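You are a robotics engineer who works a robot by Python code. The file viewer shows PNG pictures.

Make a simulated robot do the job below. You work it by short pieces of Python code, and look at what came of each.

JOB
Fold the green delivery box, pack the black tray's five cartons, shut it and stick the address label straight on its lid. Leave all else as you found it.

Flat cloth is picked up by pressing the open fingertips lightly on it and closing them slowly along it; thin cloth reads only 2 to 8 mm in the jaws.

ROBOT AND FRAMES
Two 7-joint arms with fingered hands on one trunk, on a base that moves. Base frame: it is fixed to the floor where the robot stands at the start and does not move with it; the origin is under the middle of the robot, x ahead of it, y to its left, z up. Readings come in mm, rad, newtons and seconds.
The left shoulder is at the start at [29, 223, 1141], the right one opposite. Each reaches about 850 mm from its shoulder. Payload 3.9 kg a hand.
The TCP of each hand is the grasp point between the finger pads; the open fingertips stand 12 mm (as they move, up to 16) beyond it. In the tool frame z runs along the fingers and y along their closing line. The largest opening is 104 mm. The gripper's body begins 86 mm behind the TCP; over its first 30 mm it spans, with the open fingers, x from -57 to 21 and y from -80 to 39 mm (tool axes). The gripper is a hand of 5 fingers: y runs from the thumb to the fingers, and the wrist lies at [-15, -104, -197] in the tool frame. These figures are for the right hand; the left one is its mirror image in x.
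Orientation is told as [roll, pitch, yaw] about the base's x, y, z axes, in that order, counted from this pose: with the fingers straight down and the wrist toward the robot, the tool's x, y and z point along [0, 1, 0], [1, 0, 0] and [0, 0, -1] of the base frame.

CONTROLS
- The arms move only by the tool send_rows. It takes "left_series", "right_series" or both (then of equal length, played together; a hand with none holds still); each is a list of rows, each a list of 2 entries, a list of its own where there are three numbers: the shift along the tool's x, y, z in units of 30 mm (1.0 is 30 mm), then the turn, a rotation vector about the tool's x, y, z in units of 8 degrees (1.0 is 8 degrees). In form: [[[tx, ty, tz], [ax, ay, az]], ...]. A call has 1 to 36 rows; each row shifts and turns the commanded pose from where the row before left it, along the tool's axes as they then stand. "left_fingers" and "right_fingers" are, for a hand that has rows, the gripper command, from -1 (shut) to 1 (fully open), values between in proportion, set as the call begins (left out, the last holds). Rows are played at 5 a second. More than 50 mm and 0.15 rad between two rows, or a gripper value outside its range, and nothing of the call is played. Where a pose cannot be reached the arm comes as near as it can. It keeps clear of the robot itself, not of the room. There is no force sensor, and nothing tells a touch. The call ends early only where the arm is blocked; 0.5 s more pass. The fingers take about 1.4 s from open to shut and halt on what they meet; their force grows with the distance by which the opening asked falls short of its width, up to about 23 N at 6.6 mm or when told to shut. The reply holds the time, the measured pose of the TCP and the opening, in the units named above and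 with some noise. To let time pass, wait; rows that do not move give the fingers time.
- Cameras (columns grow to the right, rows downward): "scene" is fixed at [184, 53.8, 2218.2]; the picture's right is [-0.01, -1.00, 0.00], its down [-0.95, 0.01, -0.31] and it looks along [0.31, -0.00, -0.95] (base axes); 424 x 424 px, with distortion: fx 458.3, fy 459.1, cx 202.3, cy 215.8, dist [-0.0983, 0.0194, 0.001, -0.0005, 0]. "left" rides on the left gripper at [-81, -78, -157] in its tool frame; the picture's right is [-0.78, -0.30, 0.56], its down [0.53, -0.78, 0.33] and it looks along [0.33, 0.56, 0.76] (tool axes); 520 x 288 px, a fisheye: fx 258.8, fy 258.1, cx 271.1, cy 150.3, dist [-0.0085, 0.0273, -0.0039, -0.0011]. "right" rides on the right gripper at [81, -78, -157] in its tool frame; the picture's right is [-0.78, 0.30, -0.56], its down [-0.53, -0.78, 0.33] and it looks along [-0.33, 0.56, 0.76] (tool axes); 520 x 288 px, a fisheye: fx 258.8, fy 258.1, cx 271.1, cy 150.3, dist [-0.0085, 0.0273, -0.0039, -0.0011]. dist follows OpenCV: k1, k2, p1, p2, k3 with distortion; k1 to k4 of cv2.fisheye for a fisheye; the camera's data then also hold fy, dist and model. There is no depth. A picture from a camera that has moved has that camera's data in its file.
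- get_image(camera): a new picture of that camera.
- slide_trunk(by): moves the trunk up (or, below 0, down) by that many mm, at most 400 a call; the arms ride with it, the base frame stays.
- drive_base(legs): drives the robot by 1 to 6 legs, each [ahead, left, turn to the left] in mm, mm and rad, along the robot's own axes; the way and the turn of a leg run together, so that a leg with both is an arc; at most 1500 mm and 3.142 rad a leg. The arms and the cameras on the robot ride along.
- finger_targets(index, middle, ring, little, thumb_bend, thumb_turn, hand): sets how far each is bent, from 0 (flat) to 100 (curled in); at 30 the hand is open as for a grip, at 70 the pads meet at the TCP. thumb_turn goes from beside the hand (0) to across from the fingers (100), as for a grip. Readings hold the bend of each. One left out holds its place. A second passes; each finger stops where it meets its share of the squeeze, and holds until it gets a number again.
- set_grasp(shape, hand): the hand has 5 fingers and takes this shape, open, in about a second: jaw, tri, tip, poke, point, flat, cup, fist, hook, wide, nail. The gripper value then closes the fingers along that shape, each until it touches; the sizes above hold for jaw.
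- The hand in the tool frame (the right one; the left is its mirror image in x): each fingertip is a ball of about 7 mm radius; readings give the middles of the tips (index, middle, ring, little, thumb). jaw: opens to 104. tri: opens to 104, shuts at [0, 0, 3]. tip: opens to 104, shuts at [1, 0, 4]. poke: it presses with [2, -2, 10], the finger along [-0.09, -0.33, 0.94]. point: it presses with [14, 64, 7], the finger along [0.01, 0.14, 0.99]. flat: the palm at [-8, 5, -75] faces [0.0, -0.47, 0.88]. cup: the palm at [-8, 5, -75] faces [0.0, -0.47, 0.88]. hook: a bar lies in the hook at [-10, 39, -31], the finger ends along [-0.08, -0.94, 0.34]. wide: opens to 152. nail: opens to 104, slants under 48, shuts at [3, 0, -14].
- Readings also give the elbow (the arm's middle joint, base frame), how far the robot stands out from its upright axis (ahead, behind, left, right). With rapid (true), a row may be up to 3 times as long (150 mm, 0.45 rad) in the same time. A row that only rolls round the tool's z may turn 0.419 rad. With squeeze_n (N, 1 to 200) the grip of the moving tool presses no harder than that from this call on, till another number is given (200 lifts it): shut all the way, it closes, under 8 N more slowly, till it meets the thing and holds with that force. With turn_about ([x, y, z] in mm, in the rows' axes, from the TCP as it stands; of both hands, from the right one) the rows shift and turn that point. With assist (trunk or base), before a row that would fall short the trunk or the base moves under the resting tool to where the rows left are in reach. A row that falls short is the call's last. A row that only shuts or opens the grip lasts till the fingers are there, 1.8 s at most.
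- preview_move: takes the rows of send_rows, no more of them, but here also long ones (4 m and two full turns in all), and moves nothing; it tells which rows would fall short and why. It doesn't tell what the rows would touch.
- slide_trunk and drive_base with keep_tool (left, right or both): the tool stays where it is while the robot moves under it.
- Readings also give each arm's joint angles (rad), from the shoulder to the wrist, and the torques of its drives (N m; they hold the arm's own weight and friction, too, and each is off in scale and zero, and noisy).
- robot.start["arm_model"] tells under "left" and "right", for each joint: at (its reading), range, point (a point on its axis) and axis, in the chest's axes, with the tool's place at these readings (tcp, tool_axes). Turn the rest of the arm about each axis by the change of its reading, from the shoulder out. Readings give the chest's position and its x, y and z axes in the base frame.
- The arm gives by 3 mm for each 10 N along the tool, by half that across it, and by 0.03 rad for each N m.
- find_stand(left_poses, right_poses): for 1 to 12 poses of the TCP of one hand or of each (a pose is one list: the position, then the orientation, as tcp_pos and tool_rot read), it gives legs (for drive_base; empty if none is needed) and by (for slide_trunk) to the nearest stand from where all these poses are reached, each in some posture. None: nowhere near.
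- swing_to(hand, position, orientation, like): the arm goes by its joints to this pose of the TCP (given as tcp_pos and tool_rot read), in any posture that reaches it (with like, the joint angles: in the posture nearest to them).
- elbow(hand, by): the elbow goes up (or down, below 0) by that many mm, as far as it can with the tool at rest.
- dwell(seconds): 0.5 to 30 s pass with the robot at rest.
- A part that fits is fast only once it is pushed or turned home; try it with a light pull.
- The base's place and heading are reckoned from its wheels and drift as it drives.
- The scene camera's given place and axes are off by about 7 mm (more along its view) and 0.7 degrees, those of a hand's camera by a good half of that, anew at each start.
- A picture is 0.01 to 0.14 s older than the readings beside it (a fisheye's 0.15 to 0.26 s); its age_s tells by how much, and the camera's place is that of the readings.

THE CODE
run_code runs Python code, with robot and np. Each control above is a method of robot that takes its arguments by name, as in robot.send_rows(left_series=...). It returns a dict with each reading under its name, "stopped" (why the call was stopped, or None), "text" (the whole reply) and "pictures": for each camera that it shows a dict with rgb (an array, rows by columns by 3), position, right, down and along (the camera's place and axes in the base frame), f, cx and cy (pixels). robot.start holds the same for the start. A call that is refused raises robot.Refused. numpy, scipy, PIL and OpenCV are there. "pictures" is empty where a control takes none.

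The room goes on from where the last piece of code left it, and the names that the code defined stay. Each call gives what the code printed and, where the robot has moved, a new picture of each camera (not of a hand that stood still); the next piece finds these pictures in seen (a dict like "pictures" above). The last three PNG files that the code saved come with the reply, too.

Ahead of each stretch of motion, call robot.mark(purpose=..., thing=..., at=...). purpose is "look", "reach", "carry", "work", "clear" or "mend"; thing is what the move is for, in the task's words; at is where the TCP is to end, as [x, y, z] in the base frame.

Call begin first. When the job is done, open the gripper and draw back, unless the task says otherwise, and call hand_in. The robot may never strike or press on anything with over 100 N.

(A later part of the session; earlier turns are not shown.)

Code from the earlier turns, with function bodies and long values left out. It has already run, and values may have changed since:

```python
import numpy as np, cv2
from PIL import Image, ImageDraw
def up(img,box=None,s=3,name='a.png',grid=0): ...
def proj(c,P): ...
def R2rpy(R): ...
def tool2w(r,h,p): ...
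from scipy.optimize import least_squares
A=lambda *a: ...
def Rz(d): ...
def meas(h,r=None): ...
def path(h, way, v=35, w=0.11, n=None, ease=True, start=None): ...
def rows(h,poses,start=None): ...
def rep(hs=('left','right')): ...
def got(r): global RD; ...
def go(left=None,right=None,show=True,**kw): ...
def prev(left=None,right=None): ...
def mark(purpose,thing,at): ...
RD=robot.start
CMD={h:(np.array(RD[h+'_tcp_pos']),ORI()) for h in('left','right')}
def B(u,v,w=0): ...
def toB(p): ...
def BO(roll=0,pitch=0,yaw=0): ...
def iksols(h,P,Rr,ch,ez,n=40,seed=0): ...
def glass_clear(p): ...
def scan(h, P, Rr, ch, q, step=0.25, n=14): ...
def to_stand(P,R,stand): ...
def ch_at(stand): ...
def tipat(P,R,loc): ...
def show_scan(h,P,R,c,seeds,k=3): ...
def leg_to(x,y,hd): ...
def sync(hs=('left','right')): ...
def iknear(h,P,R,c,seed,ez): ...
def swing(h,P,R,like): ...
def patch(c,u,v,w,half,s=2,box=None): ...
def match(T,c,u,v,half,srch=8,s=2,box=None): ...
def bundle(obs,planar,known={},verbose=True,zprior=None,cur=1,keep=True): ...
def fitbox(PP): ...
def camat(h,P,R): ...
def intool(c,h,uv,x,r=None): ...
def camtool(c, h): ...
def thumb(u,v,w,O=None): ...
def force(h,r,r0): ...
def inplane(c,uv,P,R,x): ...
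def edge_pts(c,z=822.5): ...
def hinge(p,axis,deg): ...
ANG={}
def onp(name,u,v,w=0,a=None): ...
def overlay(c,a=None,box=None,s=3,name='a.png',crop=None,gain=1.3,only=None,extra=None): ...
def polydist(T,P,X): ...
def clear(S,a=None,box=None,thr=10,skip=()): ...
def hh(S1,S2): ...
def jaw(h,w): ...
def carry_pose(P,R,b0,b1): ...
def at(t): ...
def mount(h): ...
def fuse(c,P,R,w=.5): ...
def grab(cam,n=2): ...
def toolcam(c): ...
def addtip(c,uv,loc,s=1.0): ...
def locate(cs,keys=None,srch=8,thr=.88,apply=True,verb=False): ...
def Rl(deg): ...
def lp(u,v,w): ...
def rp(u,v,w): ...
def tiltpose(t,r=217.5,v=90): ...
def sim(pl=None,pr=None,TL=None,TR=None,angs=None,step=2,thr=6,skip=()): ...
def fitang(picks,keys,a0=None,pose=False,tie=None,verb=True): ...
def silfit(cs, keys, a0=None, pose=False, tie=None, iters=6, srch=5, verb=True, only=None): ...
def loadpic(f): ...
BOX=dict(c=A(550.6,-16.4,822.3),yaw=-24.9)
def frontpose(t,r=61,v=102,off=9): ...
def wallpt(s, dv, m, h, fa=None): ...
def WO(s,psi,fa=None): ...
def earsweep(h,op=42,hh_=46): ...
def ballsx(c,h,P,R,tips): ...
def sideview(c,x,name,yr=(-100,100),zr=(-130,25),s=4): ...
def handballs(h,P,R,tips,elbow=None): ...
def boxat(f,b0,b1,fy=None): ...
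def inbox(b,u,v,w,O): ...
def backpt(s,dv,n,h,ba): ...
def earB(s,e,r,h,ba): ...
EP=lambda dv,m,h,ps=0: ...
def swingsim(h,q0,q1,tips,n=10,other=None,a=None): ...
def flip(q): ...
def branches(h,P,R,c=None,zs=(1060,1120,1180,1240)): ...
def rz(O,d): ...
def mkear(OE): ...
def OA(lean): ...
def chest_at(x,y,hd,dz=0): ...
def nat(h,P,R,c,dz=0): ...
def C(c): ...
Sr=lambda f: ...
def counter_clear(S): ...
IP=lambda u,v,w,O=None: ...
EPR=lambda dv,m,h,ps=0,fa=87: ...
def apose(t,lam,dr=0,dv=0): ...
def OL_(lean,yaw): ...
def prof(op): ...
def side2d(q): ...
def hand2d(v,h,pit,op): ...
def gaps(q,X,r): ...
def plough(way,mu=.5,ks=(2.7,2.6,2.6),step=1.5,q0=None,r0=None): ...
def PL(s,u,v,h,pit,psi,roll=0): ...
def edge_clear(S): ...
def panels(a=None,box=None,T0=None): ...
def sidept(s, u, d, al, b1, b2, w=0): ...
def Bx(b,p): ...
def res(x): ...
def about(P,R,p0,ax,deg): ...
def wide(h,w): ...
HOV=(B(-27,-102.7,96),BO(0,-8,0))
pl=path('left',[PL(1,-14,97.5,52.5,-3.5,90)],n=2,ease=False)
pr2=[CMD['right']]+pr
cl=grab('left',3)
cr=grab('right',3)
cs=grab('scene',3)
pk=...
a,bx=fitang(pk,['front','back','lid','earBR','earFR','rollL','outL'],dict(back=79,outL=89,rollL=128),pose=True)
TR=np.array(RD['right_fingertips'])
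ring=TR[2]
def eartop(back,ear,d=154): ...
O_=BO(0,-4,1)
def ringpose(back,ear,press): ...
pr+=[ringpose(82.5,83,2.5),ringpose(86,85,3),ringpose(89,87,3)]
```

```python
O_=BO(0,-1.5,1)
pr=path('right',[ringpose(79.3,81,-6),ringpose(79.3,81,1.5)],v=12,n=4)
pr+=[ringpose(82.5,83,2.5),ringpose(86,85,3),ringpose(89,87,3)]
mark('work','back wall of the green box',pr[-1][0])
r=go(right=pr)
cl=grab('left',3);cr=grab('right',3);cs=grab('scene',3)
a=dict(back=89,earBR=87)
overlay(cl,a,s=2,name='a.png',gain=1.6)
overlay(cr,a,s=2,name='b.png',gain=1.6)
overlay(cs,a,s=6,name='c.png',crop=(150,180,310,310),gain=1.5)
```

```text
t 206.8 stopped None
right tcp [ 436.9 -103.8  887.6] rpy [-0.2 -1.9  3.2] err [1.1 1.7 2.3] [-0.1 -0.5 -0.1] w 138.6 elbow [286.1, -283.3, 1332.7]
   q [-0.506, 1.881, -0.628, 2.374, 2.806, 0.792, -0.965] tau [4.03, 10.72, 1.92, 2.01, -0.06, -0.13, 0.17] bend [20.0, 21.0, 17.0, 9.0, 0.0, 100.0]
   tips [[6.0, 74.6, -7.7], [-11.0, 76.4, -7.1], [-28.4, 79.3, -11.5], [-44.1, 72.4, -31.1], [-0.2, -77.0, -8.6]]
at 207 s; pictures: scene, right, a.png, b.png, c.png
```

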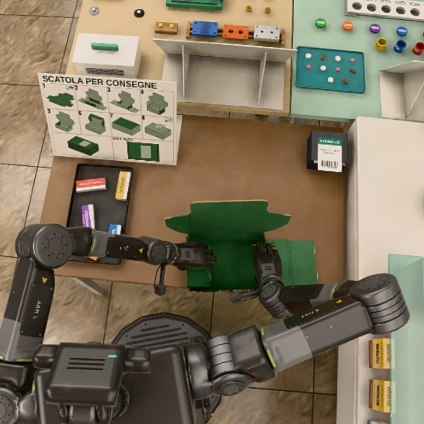

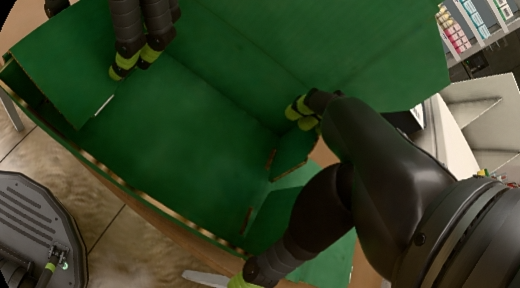

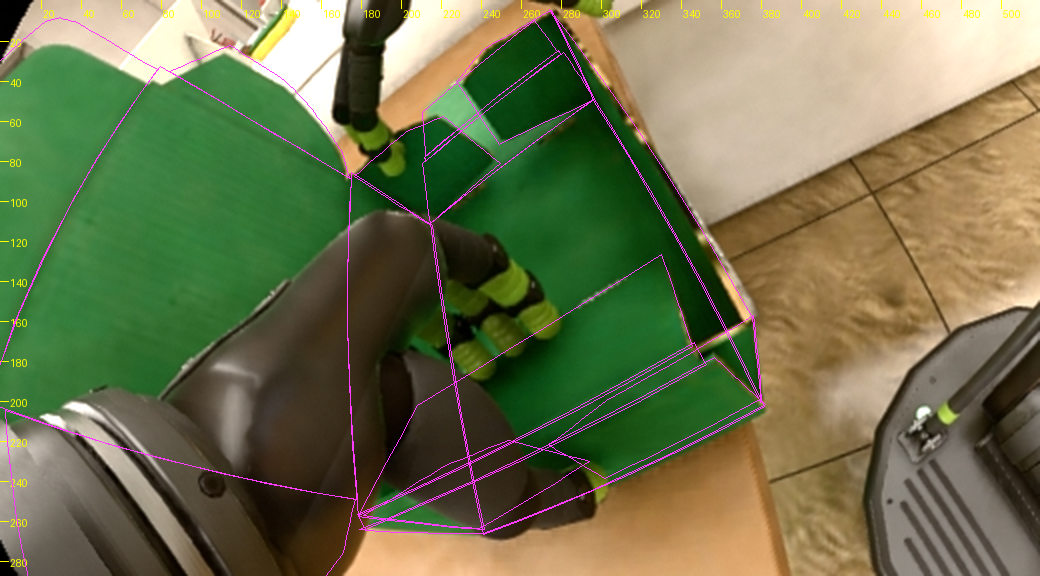

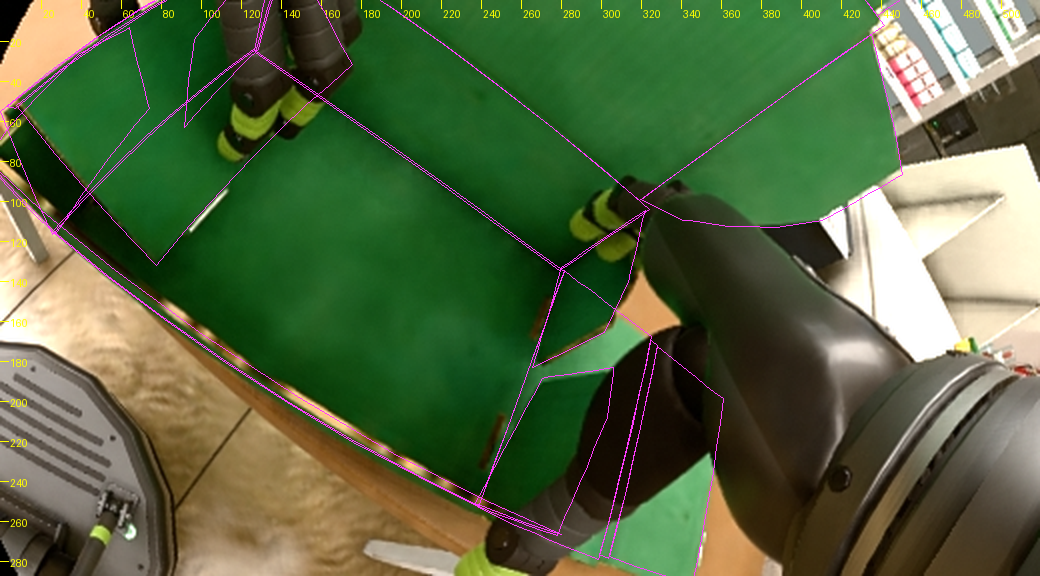

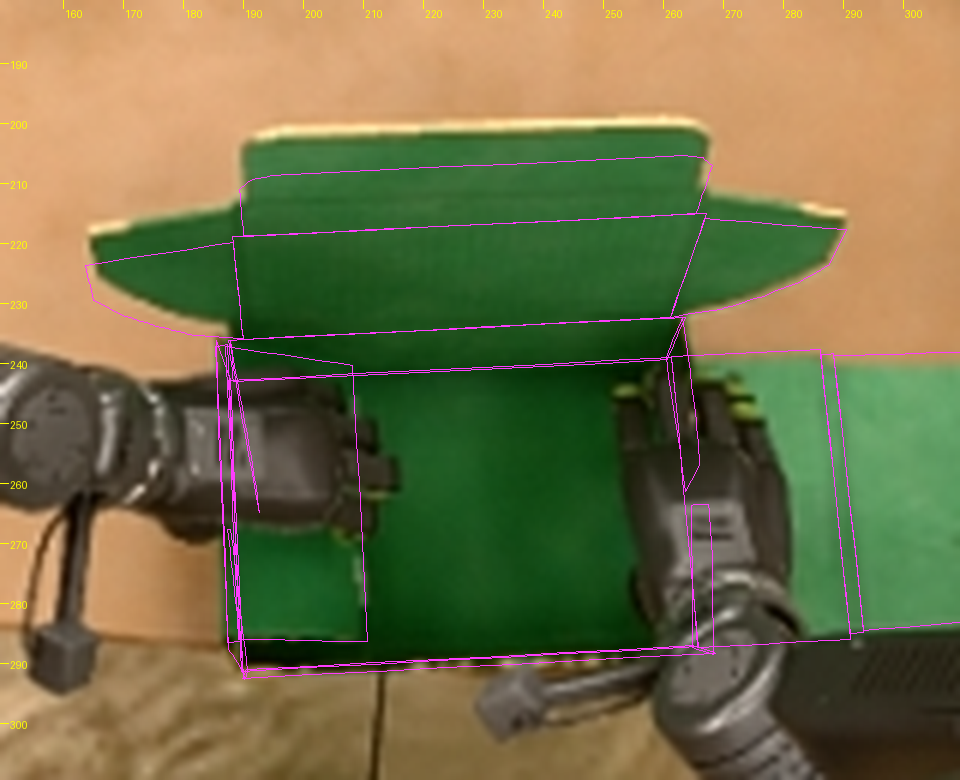

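```python
print(toB(meas('right')[0]).round(1))
mark('work','front wall of the green box',CMD['right'][0])
r=robot.finger_targets(hand='right',thumb_bend=41);got(r);rep()
cl=grab('left',3);cr=grab('right',3);cs=grab('scene',3)
a=dict(back=86,earBR=87,front=87)
overlay(cl,a,s=2,name='a.png',gain=1.6)
overlay(cr,a,s=2,name='b.png',gain=1.6)
overlay(cs,a,s=6,name='c.png',crop=(150,180,310,310),gain=1.5)
```

```text
[-37.7 -89.6  65.3]
t 208.2 stopped None
left tcp [454.6  80.5 875.7] rpy [  0.   -3.4 -85.9] err [ 0.5 -0.4  0.9] [0.1 0.  0.3] w 54.0 elbow [420.2, 397.9, 1290.7]
   q [1.702, -0.305, -2.407, 1.504, -0.157, 0.031, 1.963] tau [14.7, 0.69, 4.81, -1.37, 0.0, -0.29, -0.09] bend [50.0, 48.0, 52.0, 54.0, 50.0, 100.0]
   tips [[-5.8, 34.3, 4.0], [10.9, 35.1, 3.2], [26.9, 31.9, -0.1], [42.9, 29.4, -11.8], [-0.7, -34.5, 2.3]]
right tcp [ 436.6 -103.5  887.9] rpy [-0.4 -2.2  3.1] err [0.8 2.  2.6] [-0.4 -0.7 -0.2] w 123.1 elbow [286.1, -283.3, 1332.7]
   q [-0.504, 1.88, -0.63, 2.375, 2.805, 0.796, -0.963] tau [3.91, 10.48, 2.19, 1.4, -0.08, -0.01, 0.13] bend [20.0, 21.0, 18.0, 9.0, 15.0, 100.0]
   tips [[6.0, 74.6, -7.7], [-11.0, 76.4, -7.1], [-28.1, 77.1, -10.7], [-44.1, 72.4, -31.1], [-20.4, -61.1, -1.8]]
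at 208 s; pictures: scene, right, a.png, b.png, c.png
```

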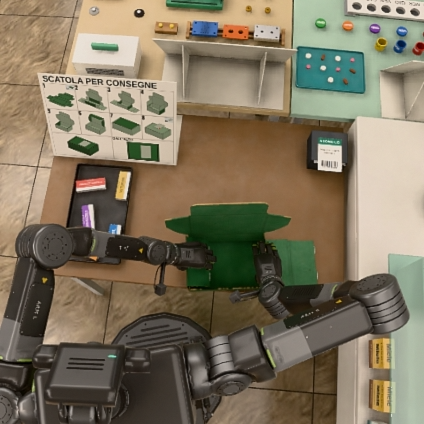

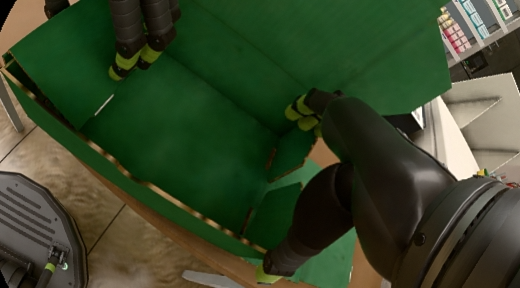

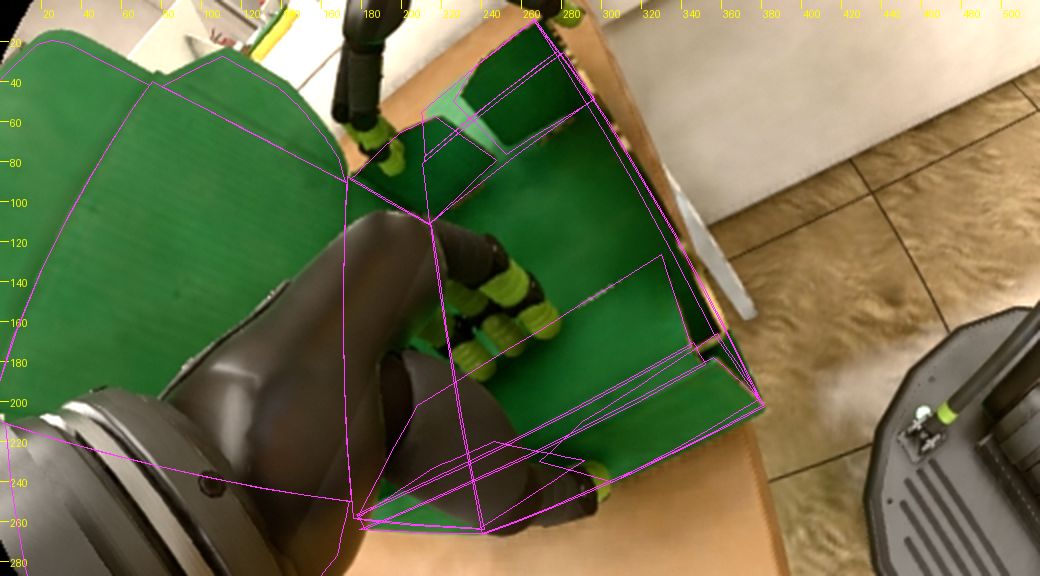

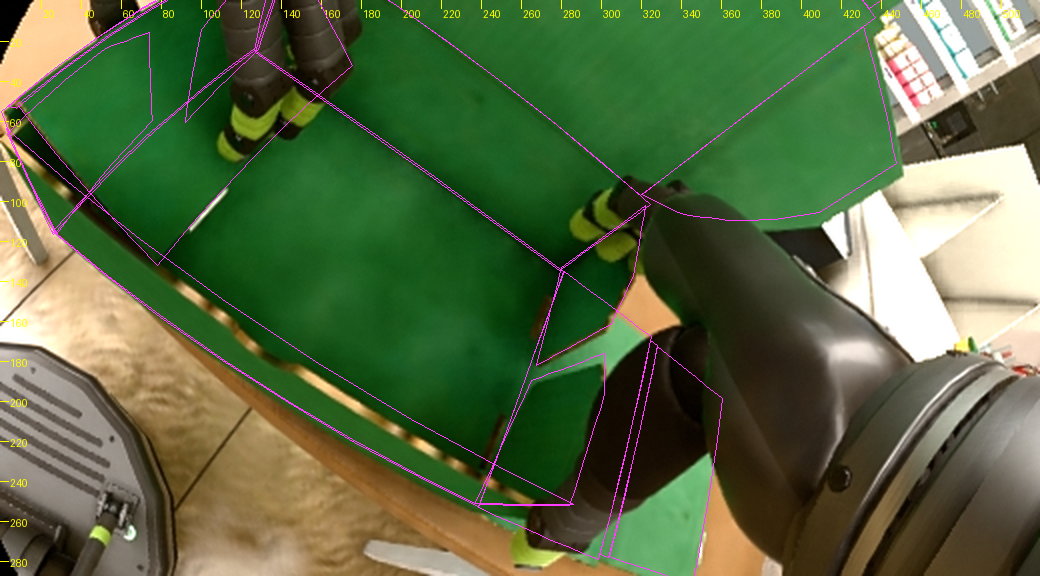

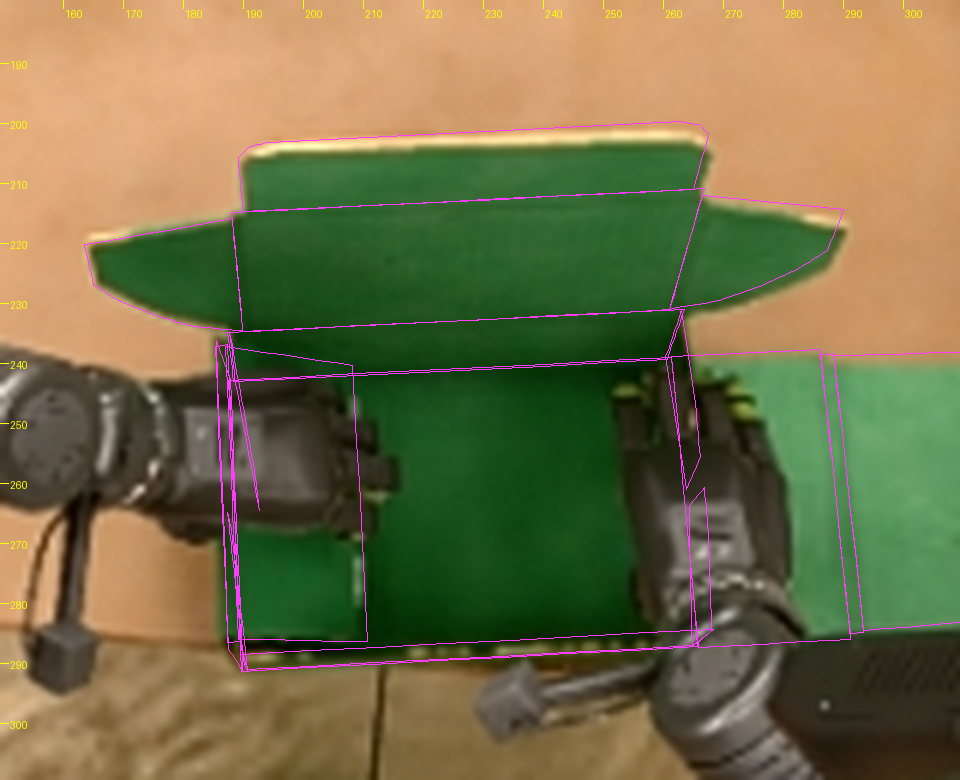

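```python
ANG.update(back=87,earBR=87,front=84.7)
print(toB(meas('left')[0]).round(1),[toB(tool2w(RD,'left',t)).round(1).tolist() for t in RD['left_fingertips']])
u0=toB(CMD['left'][0])[0]
pl=path('left',[PL(1,u0,102,50.5,2,90)],n=2,ease=False)
pl+=[pl[-1]]*2
mark('work','left inner wall of the green box',pl[-1][0])
r=go(left=pl,left_fingers=2*30/104-1,squeeze_n=14)
print([toB(tool2w(RD,'left',t)).round(1).tolist() for t in RD['left_fingertips']])
cl=grab('left',3);cr=grab('right',3);cs=grab('scene',3)
a=dict(rollL=147,outL=90)
overlay(cl,a,s=2,name='a.png',gain=1.6)
overlay(cr,a,s=2,name='b.png',gain=1.6)
overlay(cs,a,s=6,name='c.png',crop=(150,180,310,310),gain=1.5)
```

```text
[-12.8  93.9  53.4] [[-17.5, 59.2, 51.5], [-0.8, 59.0, 52.3], [15.1, 62.9, 55.4], [31.0, 66.6, 66.9], [-14.6, 128.1, 49.0]]
t 210.3 stopped None
left tcp [455.1  88.3 873.1] rpy [ -0.3   2.1 -87.5] err [ 1.3 -0.3  0.3] [0.1 0.3 0.3] w 28.7 elbow [414.3, 378.3, 1306.2]
   q [1.761, -0.374, -2.45, 1.478, -0.276, 0.105, 2.154] tau [14.78, 1.15, 5.17, -2.77, -0.01, -0.7, 0.04] bend [61.0, 60.0, 58.0, 61.0, 61.0, 100.0]
   tips [[-6.4, 19.7, 2.9], [10.9, 21.1, 2.4], [26.8, 23.0, -0.3], [43.0, 21.6, -11.8], [-1.0, -14.8, 0.9]]
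[[-18.3, 82.0, 47.2], [-1.0, 80.7, 47.6], [14.9, 78.8, 50.1], [31.2, 79.8, 61.5], [-13.1, 116.5, 50.5]]
at 210 s; pictures: scene, left, a.png, b.png, c.png
```

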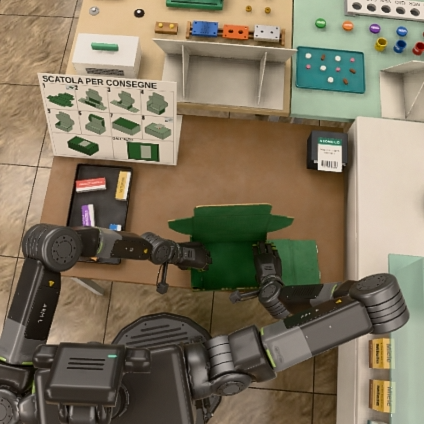

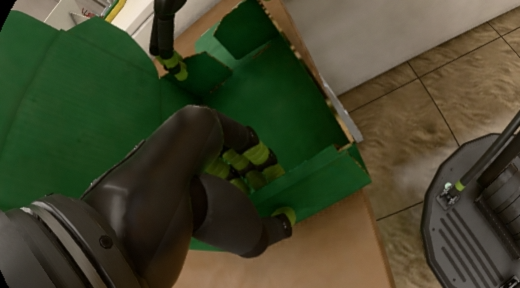

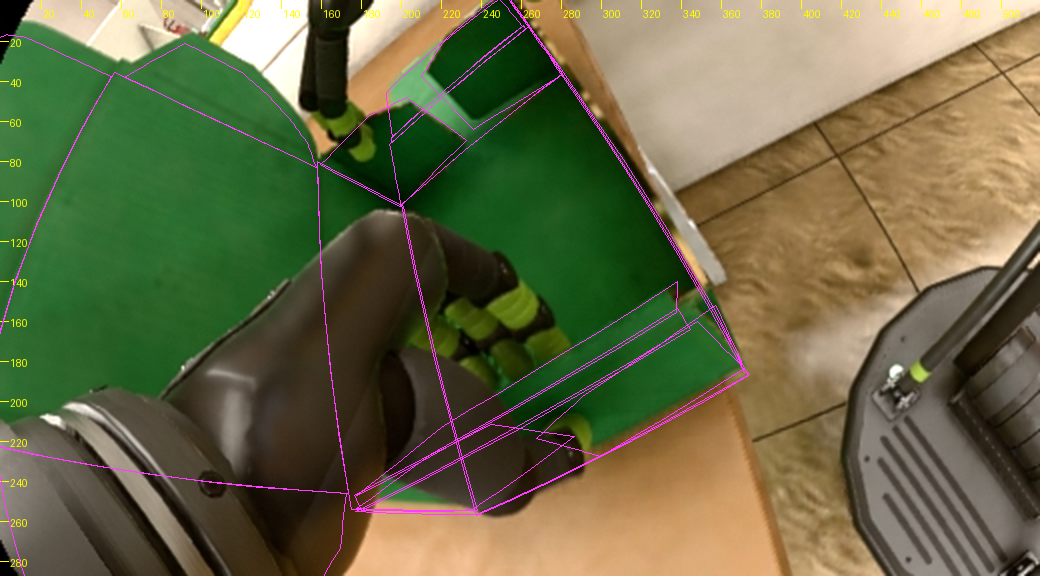

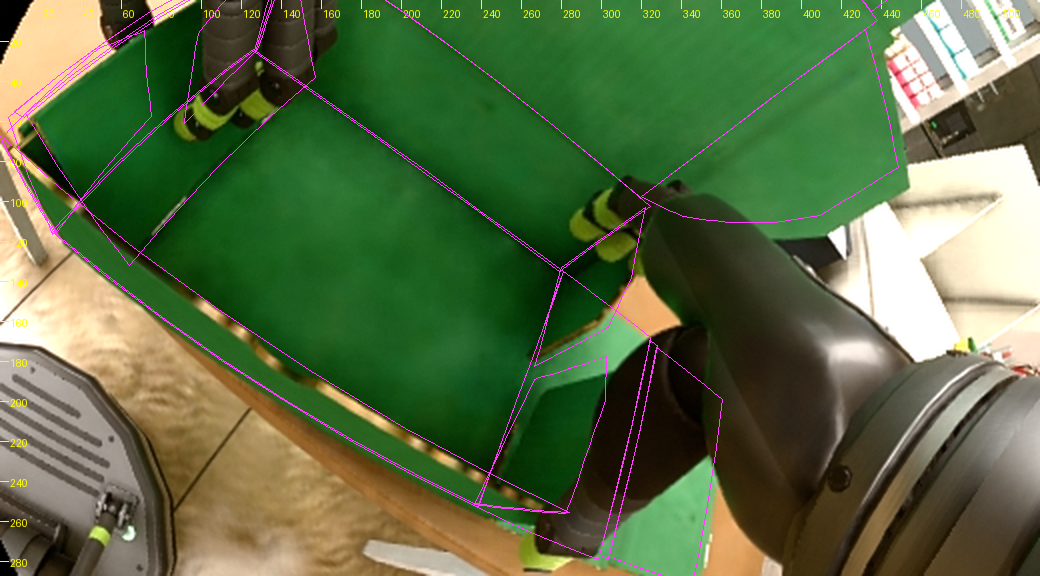

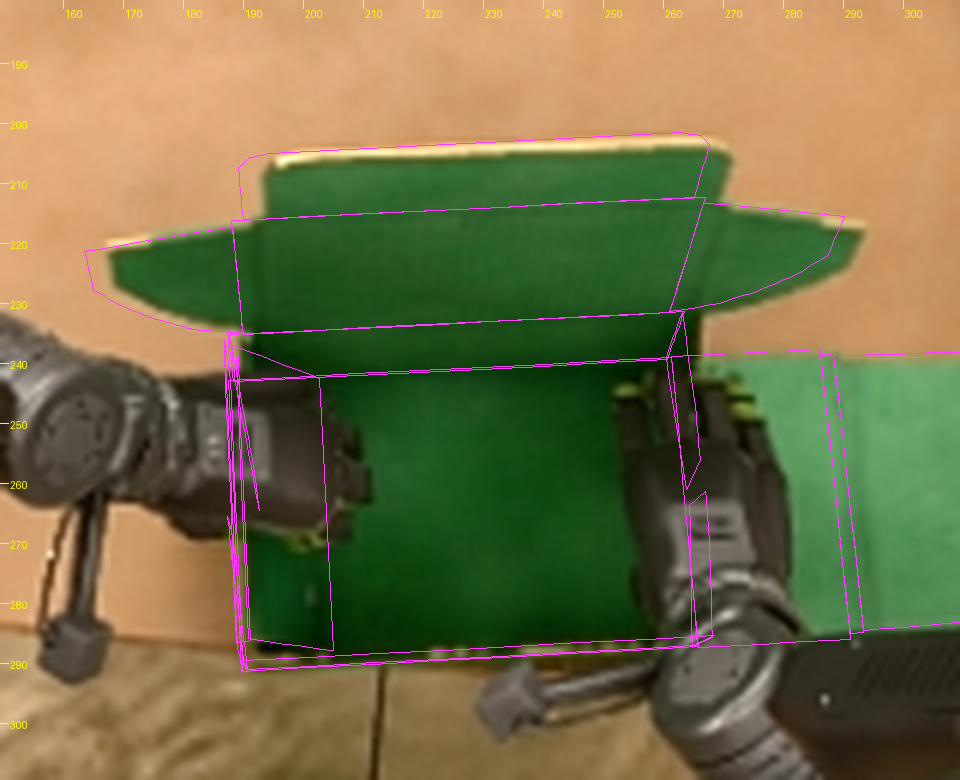

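```python
BOX['c']=B(0,-7.3,0)
ANG.update(rollL=155,outL=90,earBR=96)
u0,v0,h0=toB(CMD['left'][0]);print(u0,v0,h0)
pl=path('left',[PL(1,u0+2,v0+1.5,27,2,90)],n=3,ease=False)
mark('work','left inner wall of the green box',pl[-1][0])
r=go(left=pl)
print([toB(tool2w(RD,'left',t)).round(1).tolist() for t in RD['left_fingertips']])
pl=path('left',[PL(1,u0+2,v0+4.5,27,2,90)],n=2,ease=False);pl+=[pl[-1]]*2
r=go(left=pl,left_fingers=-1,squeeze_n=23)
print(r['text'][:300])
print([toB(tool2w(RD,'left',t)).round(1).tolist() for t in RD['left_fingertips']])
cl=grab('left',3);cr=grab('right',3);cs=grab('scene',3)
a=dict(rollL=180,outL=90)
overlay(cl,a,s=2,name='a.png',gain=1.6)
overlay(cr,a,s=5,name='b.png',gain=2,crop=(0,0,200,150))
overlay(cs,a,s=6,name='c.png',crop=(150,180,310,310),gain=1.5)
```

```text
-13.252737051979917 109.30000000000003 50.5
t 212.4 stopped None
left tcp [455.9  91.2 851. ] rpy [ -0.2   2.  -87.5] err [0.1 1.  1.7] [-0.   0.2  0.2] w 28.1 elbow [413.8, 379.5, 1286.2]
   q [1.693, -0.374, -2.475, 1.435, -0.288, 0.098, 2.124] tau [14.73, 1.38, 3.35, -2.09, -0.05, -0.04, 0.0] bend [58.0, 58.0, 58.0, 58.0, 59.0, 100.0]
   tips [[-6.3, 21.7, 4.1], [11.1, 23.0, 3.8], [26.8, 23.0, -0.3], [43.6, 24.8, -12.1], [-0.2, -23.1, 2.9]]
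[[-17.3, 90.2, 23.9], [0.1, 89.0, 24.1], [15.8, 88.9, 28.1], [32.7, 86.8, 39.8], [-11.4, 135.0, 26.6]]
t 213.8 stopped None
left tcp [455.   95.8 849.6] rpy [ -0.3   2.  -87.5] err [-0.6  2.6  0.3] [-0.   0.3  0.2] w 18.5 elbow [416.6, 381.0, 1284.9]
   q [1.684, -0.36, -2.47, 1.438, -0.377, 0.101, 2.197] tau [14.97, 0.73, 5.22, -2.58, 0.07, -0.9, 0.0] bend [64.0, 63.0, 62.0, 63.0, 77.0, 100.0]
   tips [[-5.4, 16.3, 1.4], [10.9, 17.4, 2.9], [27.1, 18.2, -0.2], [42.6, 18.8, -11.6], [-1.2, -2.4, 0.4]]
time: 213.8
left_tcp_pos: [455.0, 95.8, 849.6]
left_tool_rot: [-0.006, 0.035, -1.528]
left_width: 18.5
left_shape: jaw
left_bend: [64.0, 63.0, 62.0, 63.0, 77.0, 100.0]
left_fingertips: [[-5.4, 16.3, 1.4], [10.9, 17.4, 2.9], [27.1, 18.2, -0.2], [42.6, 18.8, -11.6], [-1.2, -2.4, 0.4]]
left_joint angle
[[-17.1, 100.2, 25.4], [-0.9, 99.2, 23.7], [15.4, 98.3, 26.7], [30.9, 97.4, 38.0], [-13.0, 118.9, 27.0]]
at 214 s; pictures: scene, left, a.png, b.png, c.png
```

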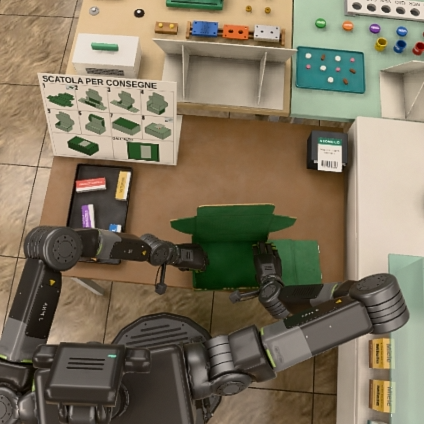

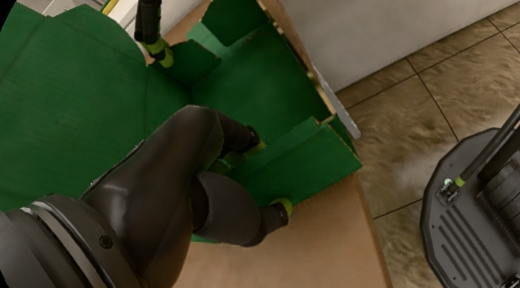

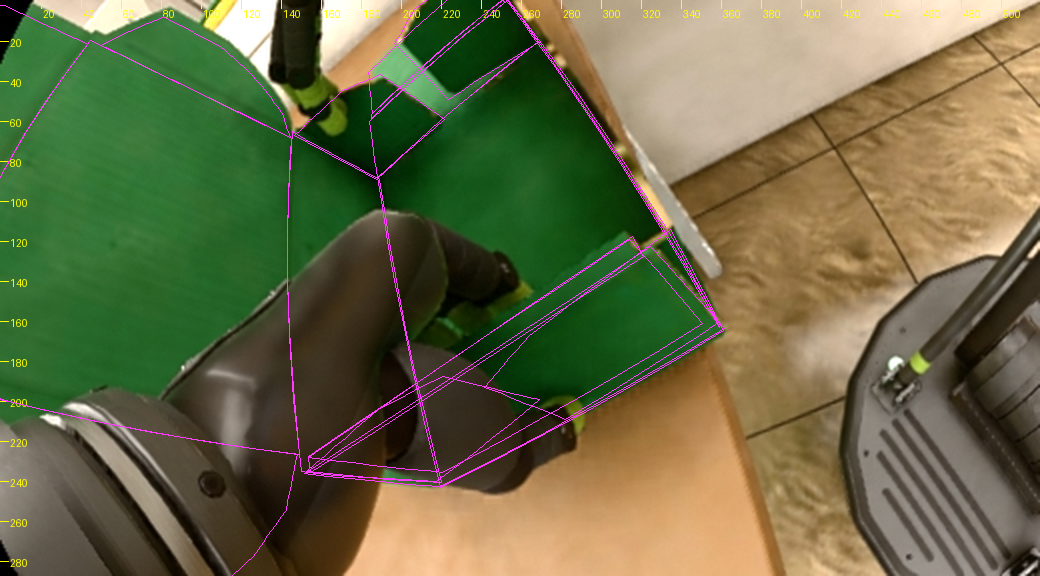

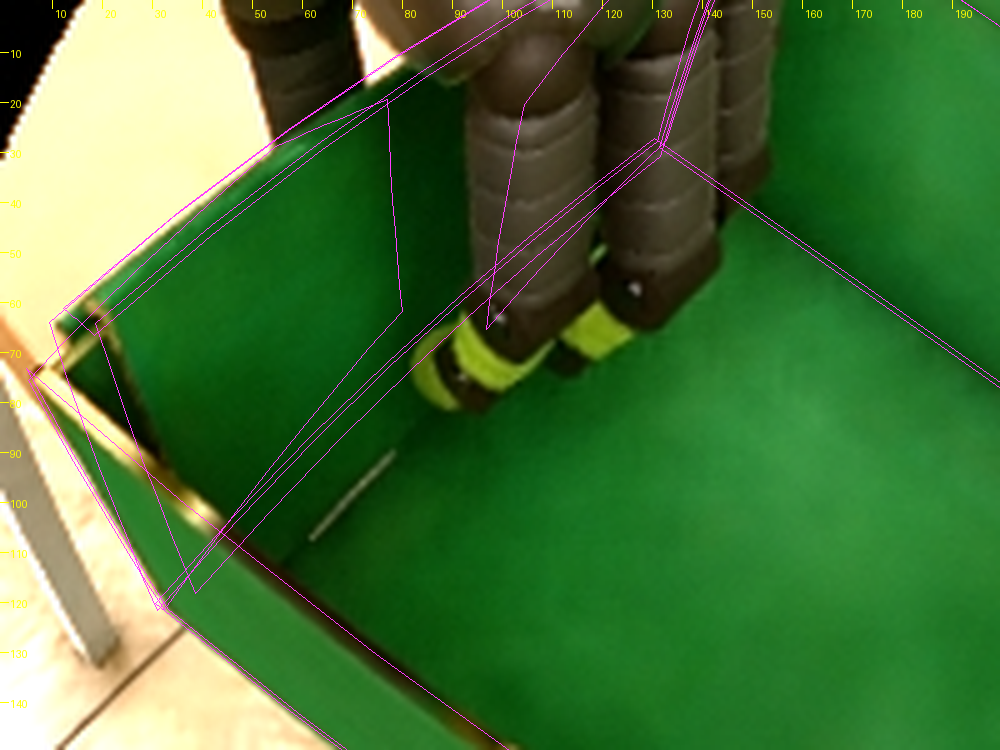

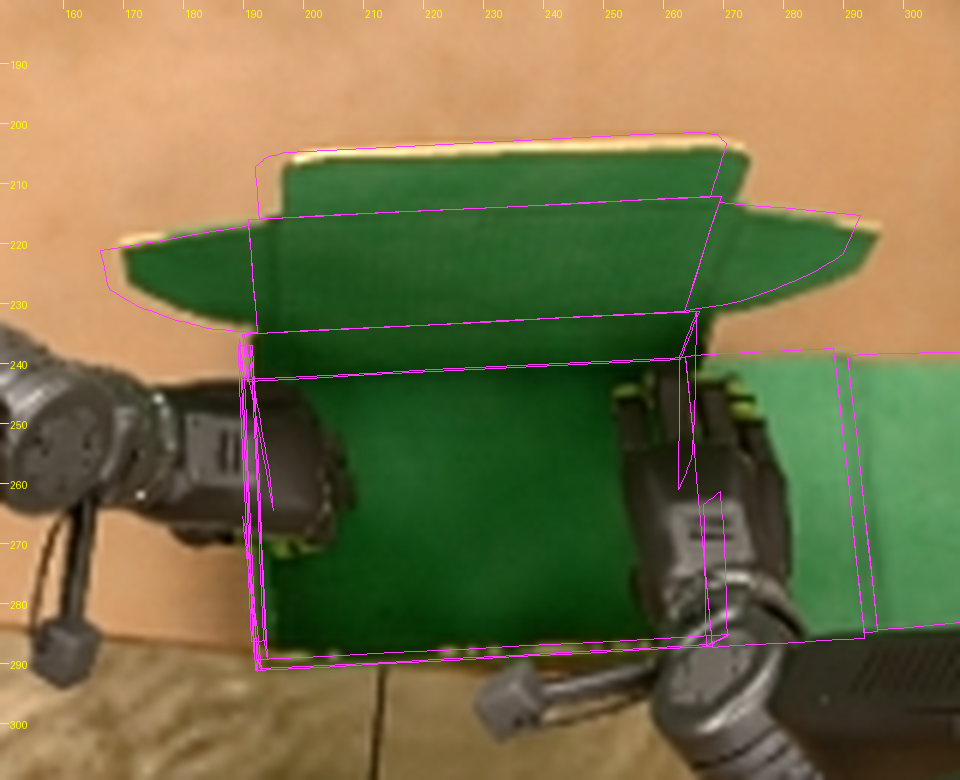

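```python
cl=grab('left',5);cr=grab('right',5)
up(np.clip(cl['rgb']*2.,0,255).astype(np.uint8),box=(230,90,380,230),s=7,name='a.png',grid=10)
up(np.clip(cr['rgb']*2.6,0,255).astype(np.uint8),box=(0,0,170,140),s=6,name='b.png',grid=10)
up(np.clip(cr['rgb']*2.2,0,255).astype(np.uint8),box=(200,80,380,288),s=5,name='c.png',grid=10)
r=robot.get_image(camera='left');print({k:v for k,v in r.items() if k in('time','left_width','left_fingertips','left_bend','left_tcp_pos')})
```

```text
{}
at 214 s; pictures: a.png, b.png, c.png
```

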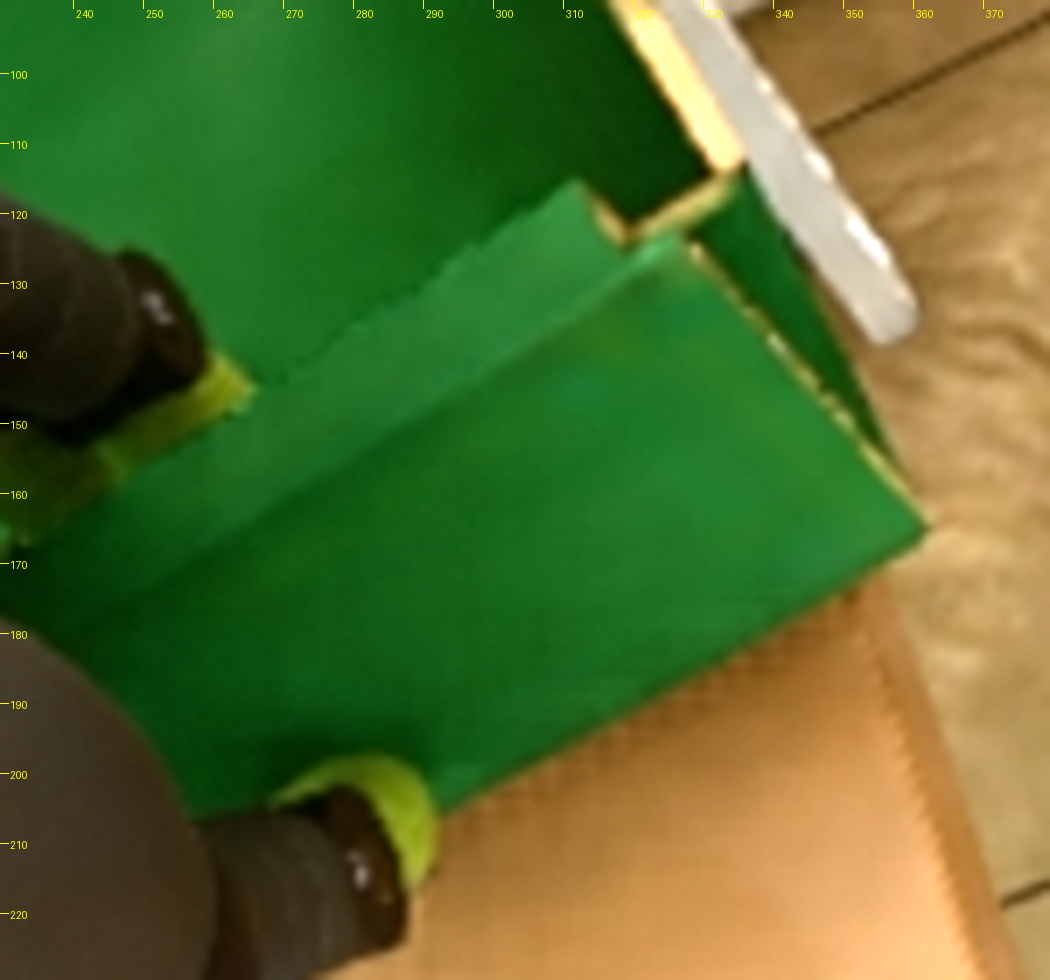

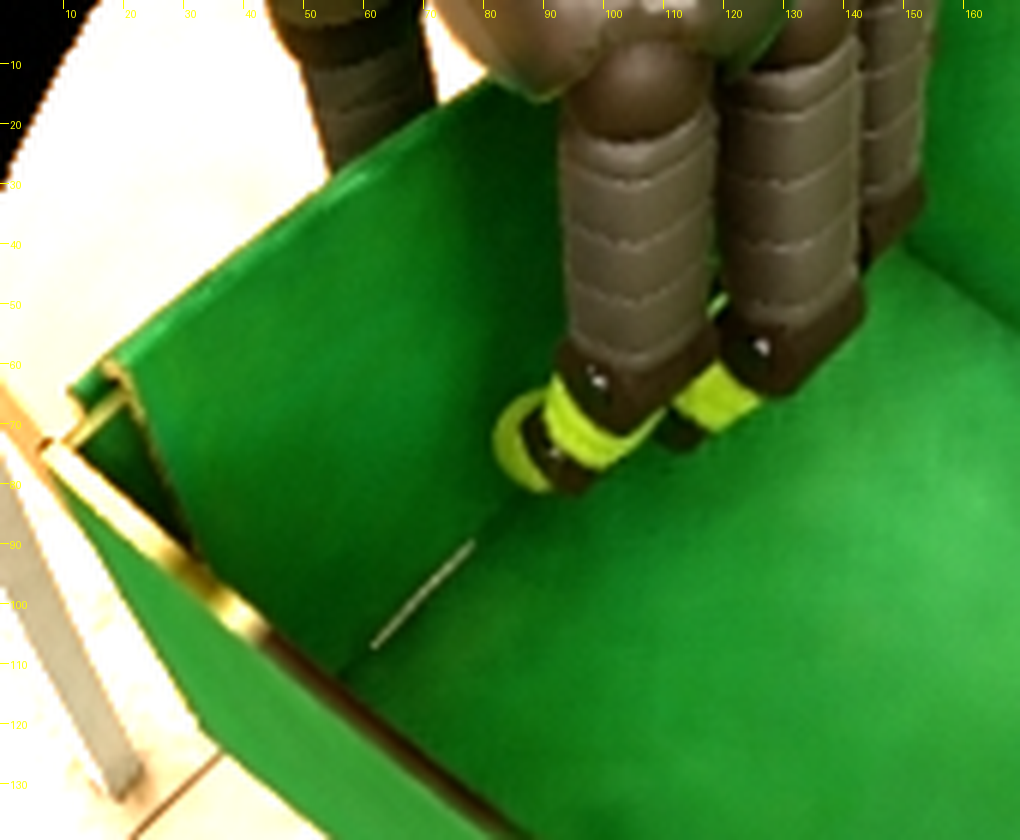

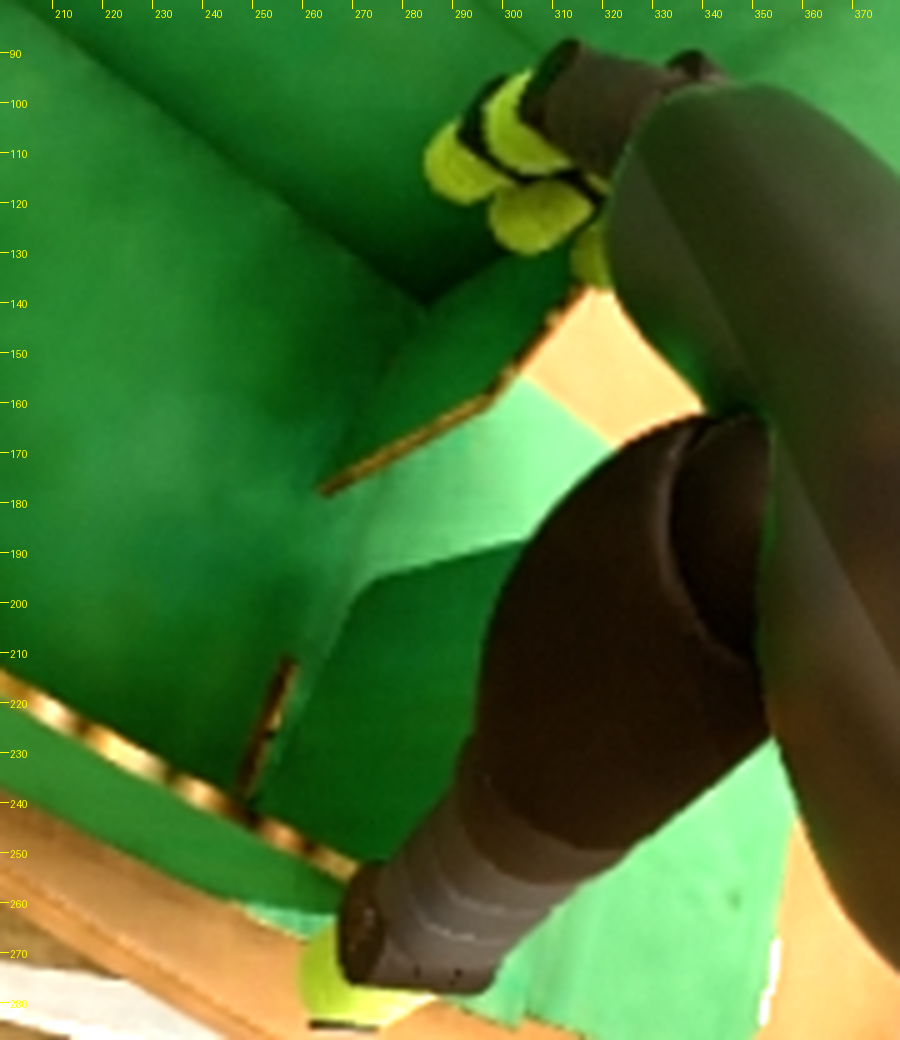

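```python
def frontpt(u,v,fa):
    s=-u-76.5;f=np.radians(fa);return A(-76.5-s*np.cos(f),v,s*np.sin(f))
def fitside(pk,s,x0,ex=()):
    def res(x):
        o=[]
        for c,uv,kind,u,d in pk:
            p={'s':lambda:sidept(s,u,d,*x[:3]),'b':lambda:A(u,d,0),'f':lambda:frontpt(u,d,x[6])}[kind]()
            o+=list(np.ravel(proj(C(c),Bx(x[3:6],p)))-A(*uv)-(x[7:9] if c['name']=='left' else 0))
        return o+[(x[1]-x[2])*.02,x[7]*.5,x[8]*.5]
    f=least_squares(res,x0+[0,0]);print(f.x.round(1),np.round(f.fun,1));print([sidept(s,0,d,*f.x[:3]).round(1) for d in (196,203,279,283)]);return f.x
pk=[(cr,(61.5,107.5),'s',-52,283),(cr,(78,89.5),'s',-28,283),(cr,(18,60),'s',-73,203),(cr,(11,64.5),'s',-77,196),(cr,(6.5,73),'f',-154,114.5),(cr,(33,121),'b',-76.5,117),(cr,(285,141),'b',76.5,-114.5),(cr,(245,260),'b',-76.5,-117),
(cl,(362.5,165),'b',-76.5,117),(cl,(326.5,122.5),'s',-77,196),(cl,(312,115.5),'s',-73,203),(cl,(320,124),'s',-74,196),(cl,(336,113),'f',-154,114.5)]
x=fitside(pk,1,[90,85,85,471,-25,2.2,85])
```

```text
[ 90.2  50.5 122.6 470.2 -22.9   1.4  84.9  -3.1  -1. ] [-0.9  0.7 -0.1  0.8  0.8 -0.7 -0.4 -0.9 -0.7  0.7 -0.9 -0.2  0.9  0.2
  0.2 -0.4  0.4 -0.6 -0.9 -0.6 -0.4 -0.7  0.8  1.  -0.7  0.6 -1.4 -1.5
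 -0.5]
[array([  0. , 116.7,  79. ]), array([  0. , 111.3,  83.4]), array([  0. , 102.4,   8. ]), array([  0., 102.,   4.])]
at 214 s; pictures: none, as the robot has not moved
```

```python
pk[2]=(cr,(21,63),'s',-73,203);pk.append((cr,(16.5,61),'s',-73,196))
x=fitside(pk,1,[90,85,85,471,-25,2.2,85])
im=up(np.clip(cr['rgb']*2.6,0,255).astype(np.uint8),box=(0,40,100,130),s=10,name='a.png',grid=10)
d=ImageDraw.Draw(im)
for u in (-73,):
    Q=np.array([Bx(x[3:6],sidept(1,u,dd,*x[:3])) for dd in (117,196,203,279)]);uv=(proj(C(cr),Q)-A(0,40)+.5)*10;d.line([tuple(p) for p in uv],fill=(255,0,255))
for vv in (111.7,102):
    Q=np.array([Bx(x[3:6],A(uu,vv,0)) for uu in (-56,-24)]);uv=(proj(C(cr),Q)-A(0,40)+.5)*10;d.line([tuple(p) for p in uv],fill=(0,255,255))
im.save('a.png')
```

```text
[ 90.5  68.3 106.4 470.4 -23.2   1.3  84.8  -3.6  -1.3] [-1.2  1.1 -0.6  1.4  0.1 -0.6  0.4 -0.7 -0.4  0.8 -0.6 -0.3  1.1  0.2
  0.5 -0.5  0.4 -0.3 -1.3 -0.8 -0.  -0.8  0.4  0.8 -0.4  0.7 -0.5 -1.2
 -0.8 -1.8 -0.7]
[array([  0. , 116.3,  79. ]), array([  0. , 109.8,  81.5]), array([  0. , 103.5,   5.8]), array([  0. , 103.1,   1.8])]
at 214 s; pictures: a.png
```

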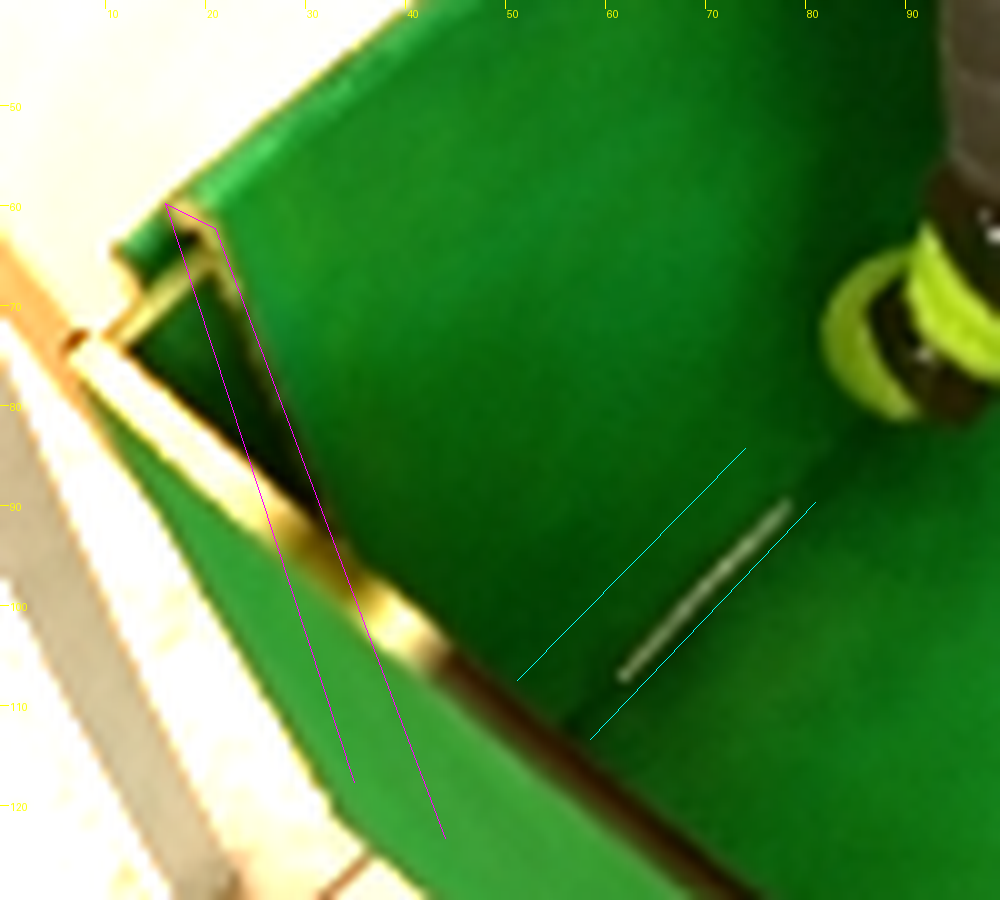

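```python
BOX.update(c=A(470.4,-24,822.3),yaw=1.6);ANG.update(rollL=175,earBR=101,front=84.8)
P,R=CMD['left'];pc=P+R@A(0,7,2)
uax=B(1,0,0)-B(0,0,0)
pl=[about(P,R,pc,R[:,0],s*d) for d in (4,8,11) for s in (1,)]
print([np.degrees(R2rpy(x[1])).round(1) for x in pl])
if np.degrees(R2rpy(pl[-1][1]))[1]>0: pl=[about(P,R,pc,R[:,0],-d) for d in (4,8,11)]
pl=[(p+A(0,1,0)*(i+1)/3*1.5,r_) for i,(p,r_) in enumerate(pl)]
pl+=[pl[-1]]
mark('work','left inner wall of the green box',pl[-1][0])
r=go(left=pl)
print([toB(tool2w(RD,'left',t)).round(1).tolist() for t in RD['left_fingertips']])
cl=grab('left',3);cr=grab('right',5)
im=up(np.clip(cr['rgb']*2.6,0,255).astype(np.uint8),box=(0,0,170,140),s=6,name='b.png',grid=10)
up(np.clip(cl['rgb']*1.8,0,255).astype(np.uint8),s=2,name='a.png')
```

```text
[array([ -0. ,   6. , -87.7]), array([  0. ,  10. , -87.7]), array([  0. ,  13. , -87.7])]
t 214.8 stopped None
left tcp [455.7  96.4 849.4] rpy [ -0.5  -8.3 -87.7] err [0.1 1.4 1.5] [0.7 0.5 0. ] w 14.8 elbow [421.6, 448.0, 1237.0]
   q [1.522, -0.154, -2.328, 1.478, -0.485, 0.058, 2.037] tau [17.95, -1.4, 6.9, -1.8, 0.21, -1.07, 0.16] bend [65.0, 64.0, 63.0, 63.0, 75.0, 100.0]
   tips [[-6.6, 14.9, 2.7], [10.8, 15.9, 2.8], [26.8, 17.1, 0.1], [41.9, 18.4, -12.2], [0.3, -3.1, 1.5]]
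[[-17.8, 105.6, 26.6], [-0.4, 104.8, 26.5], [15.7, 104.1, 29.2], [30.9, 104.8, 41.4], [-11.1, 123.6, 25.2]]
at 215 s; pictures: scene, left, b.png, a.png
```

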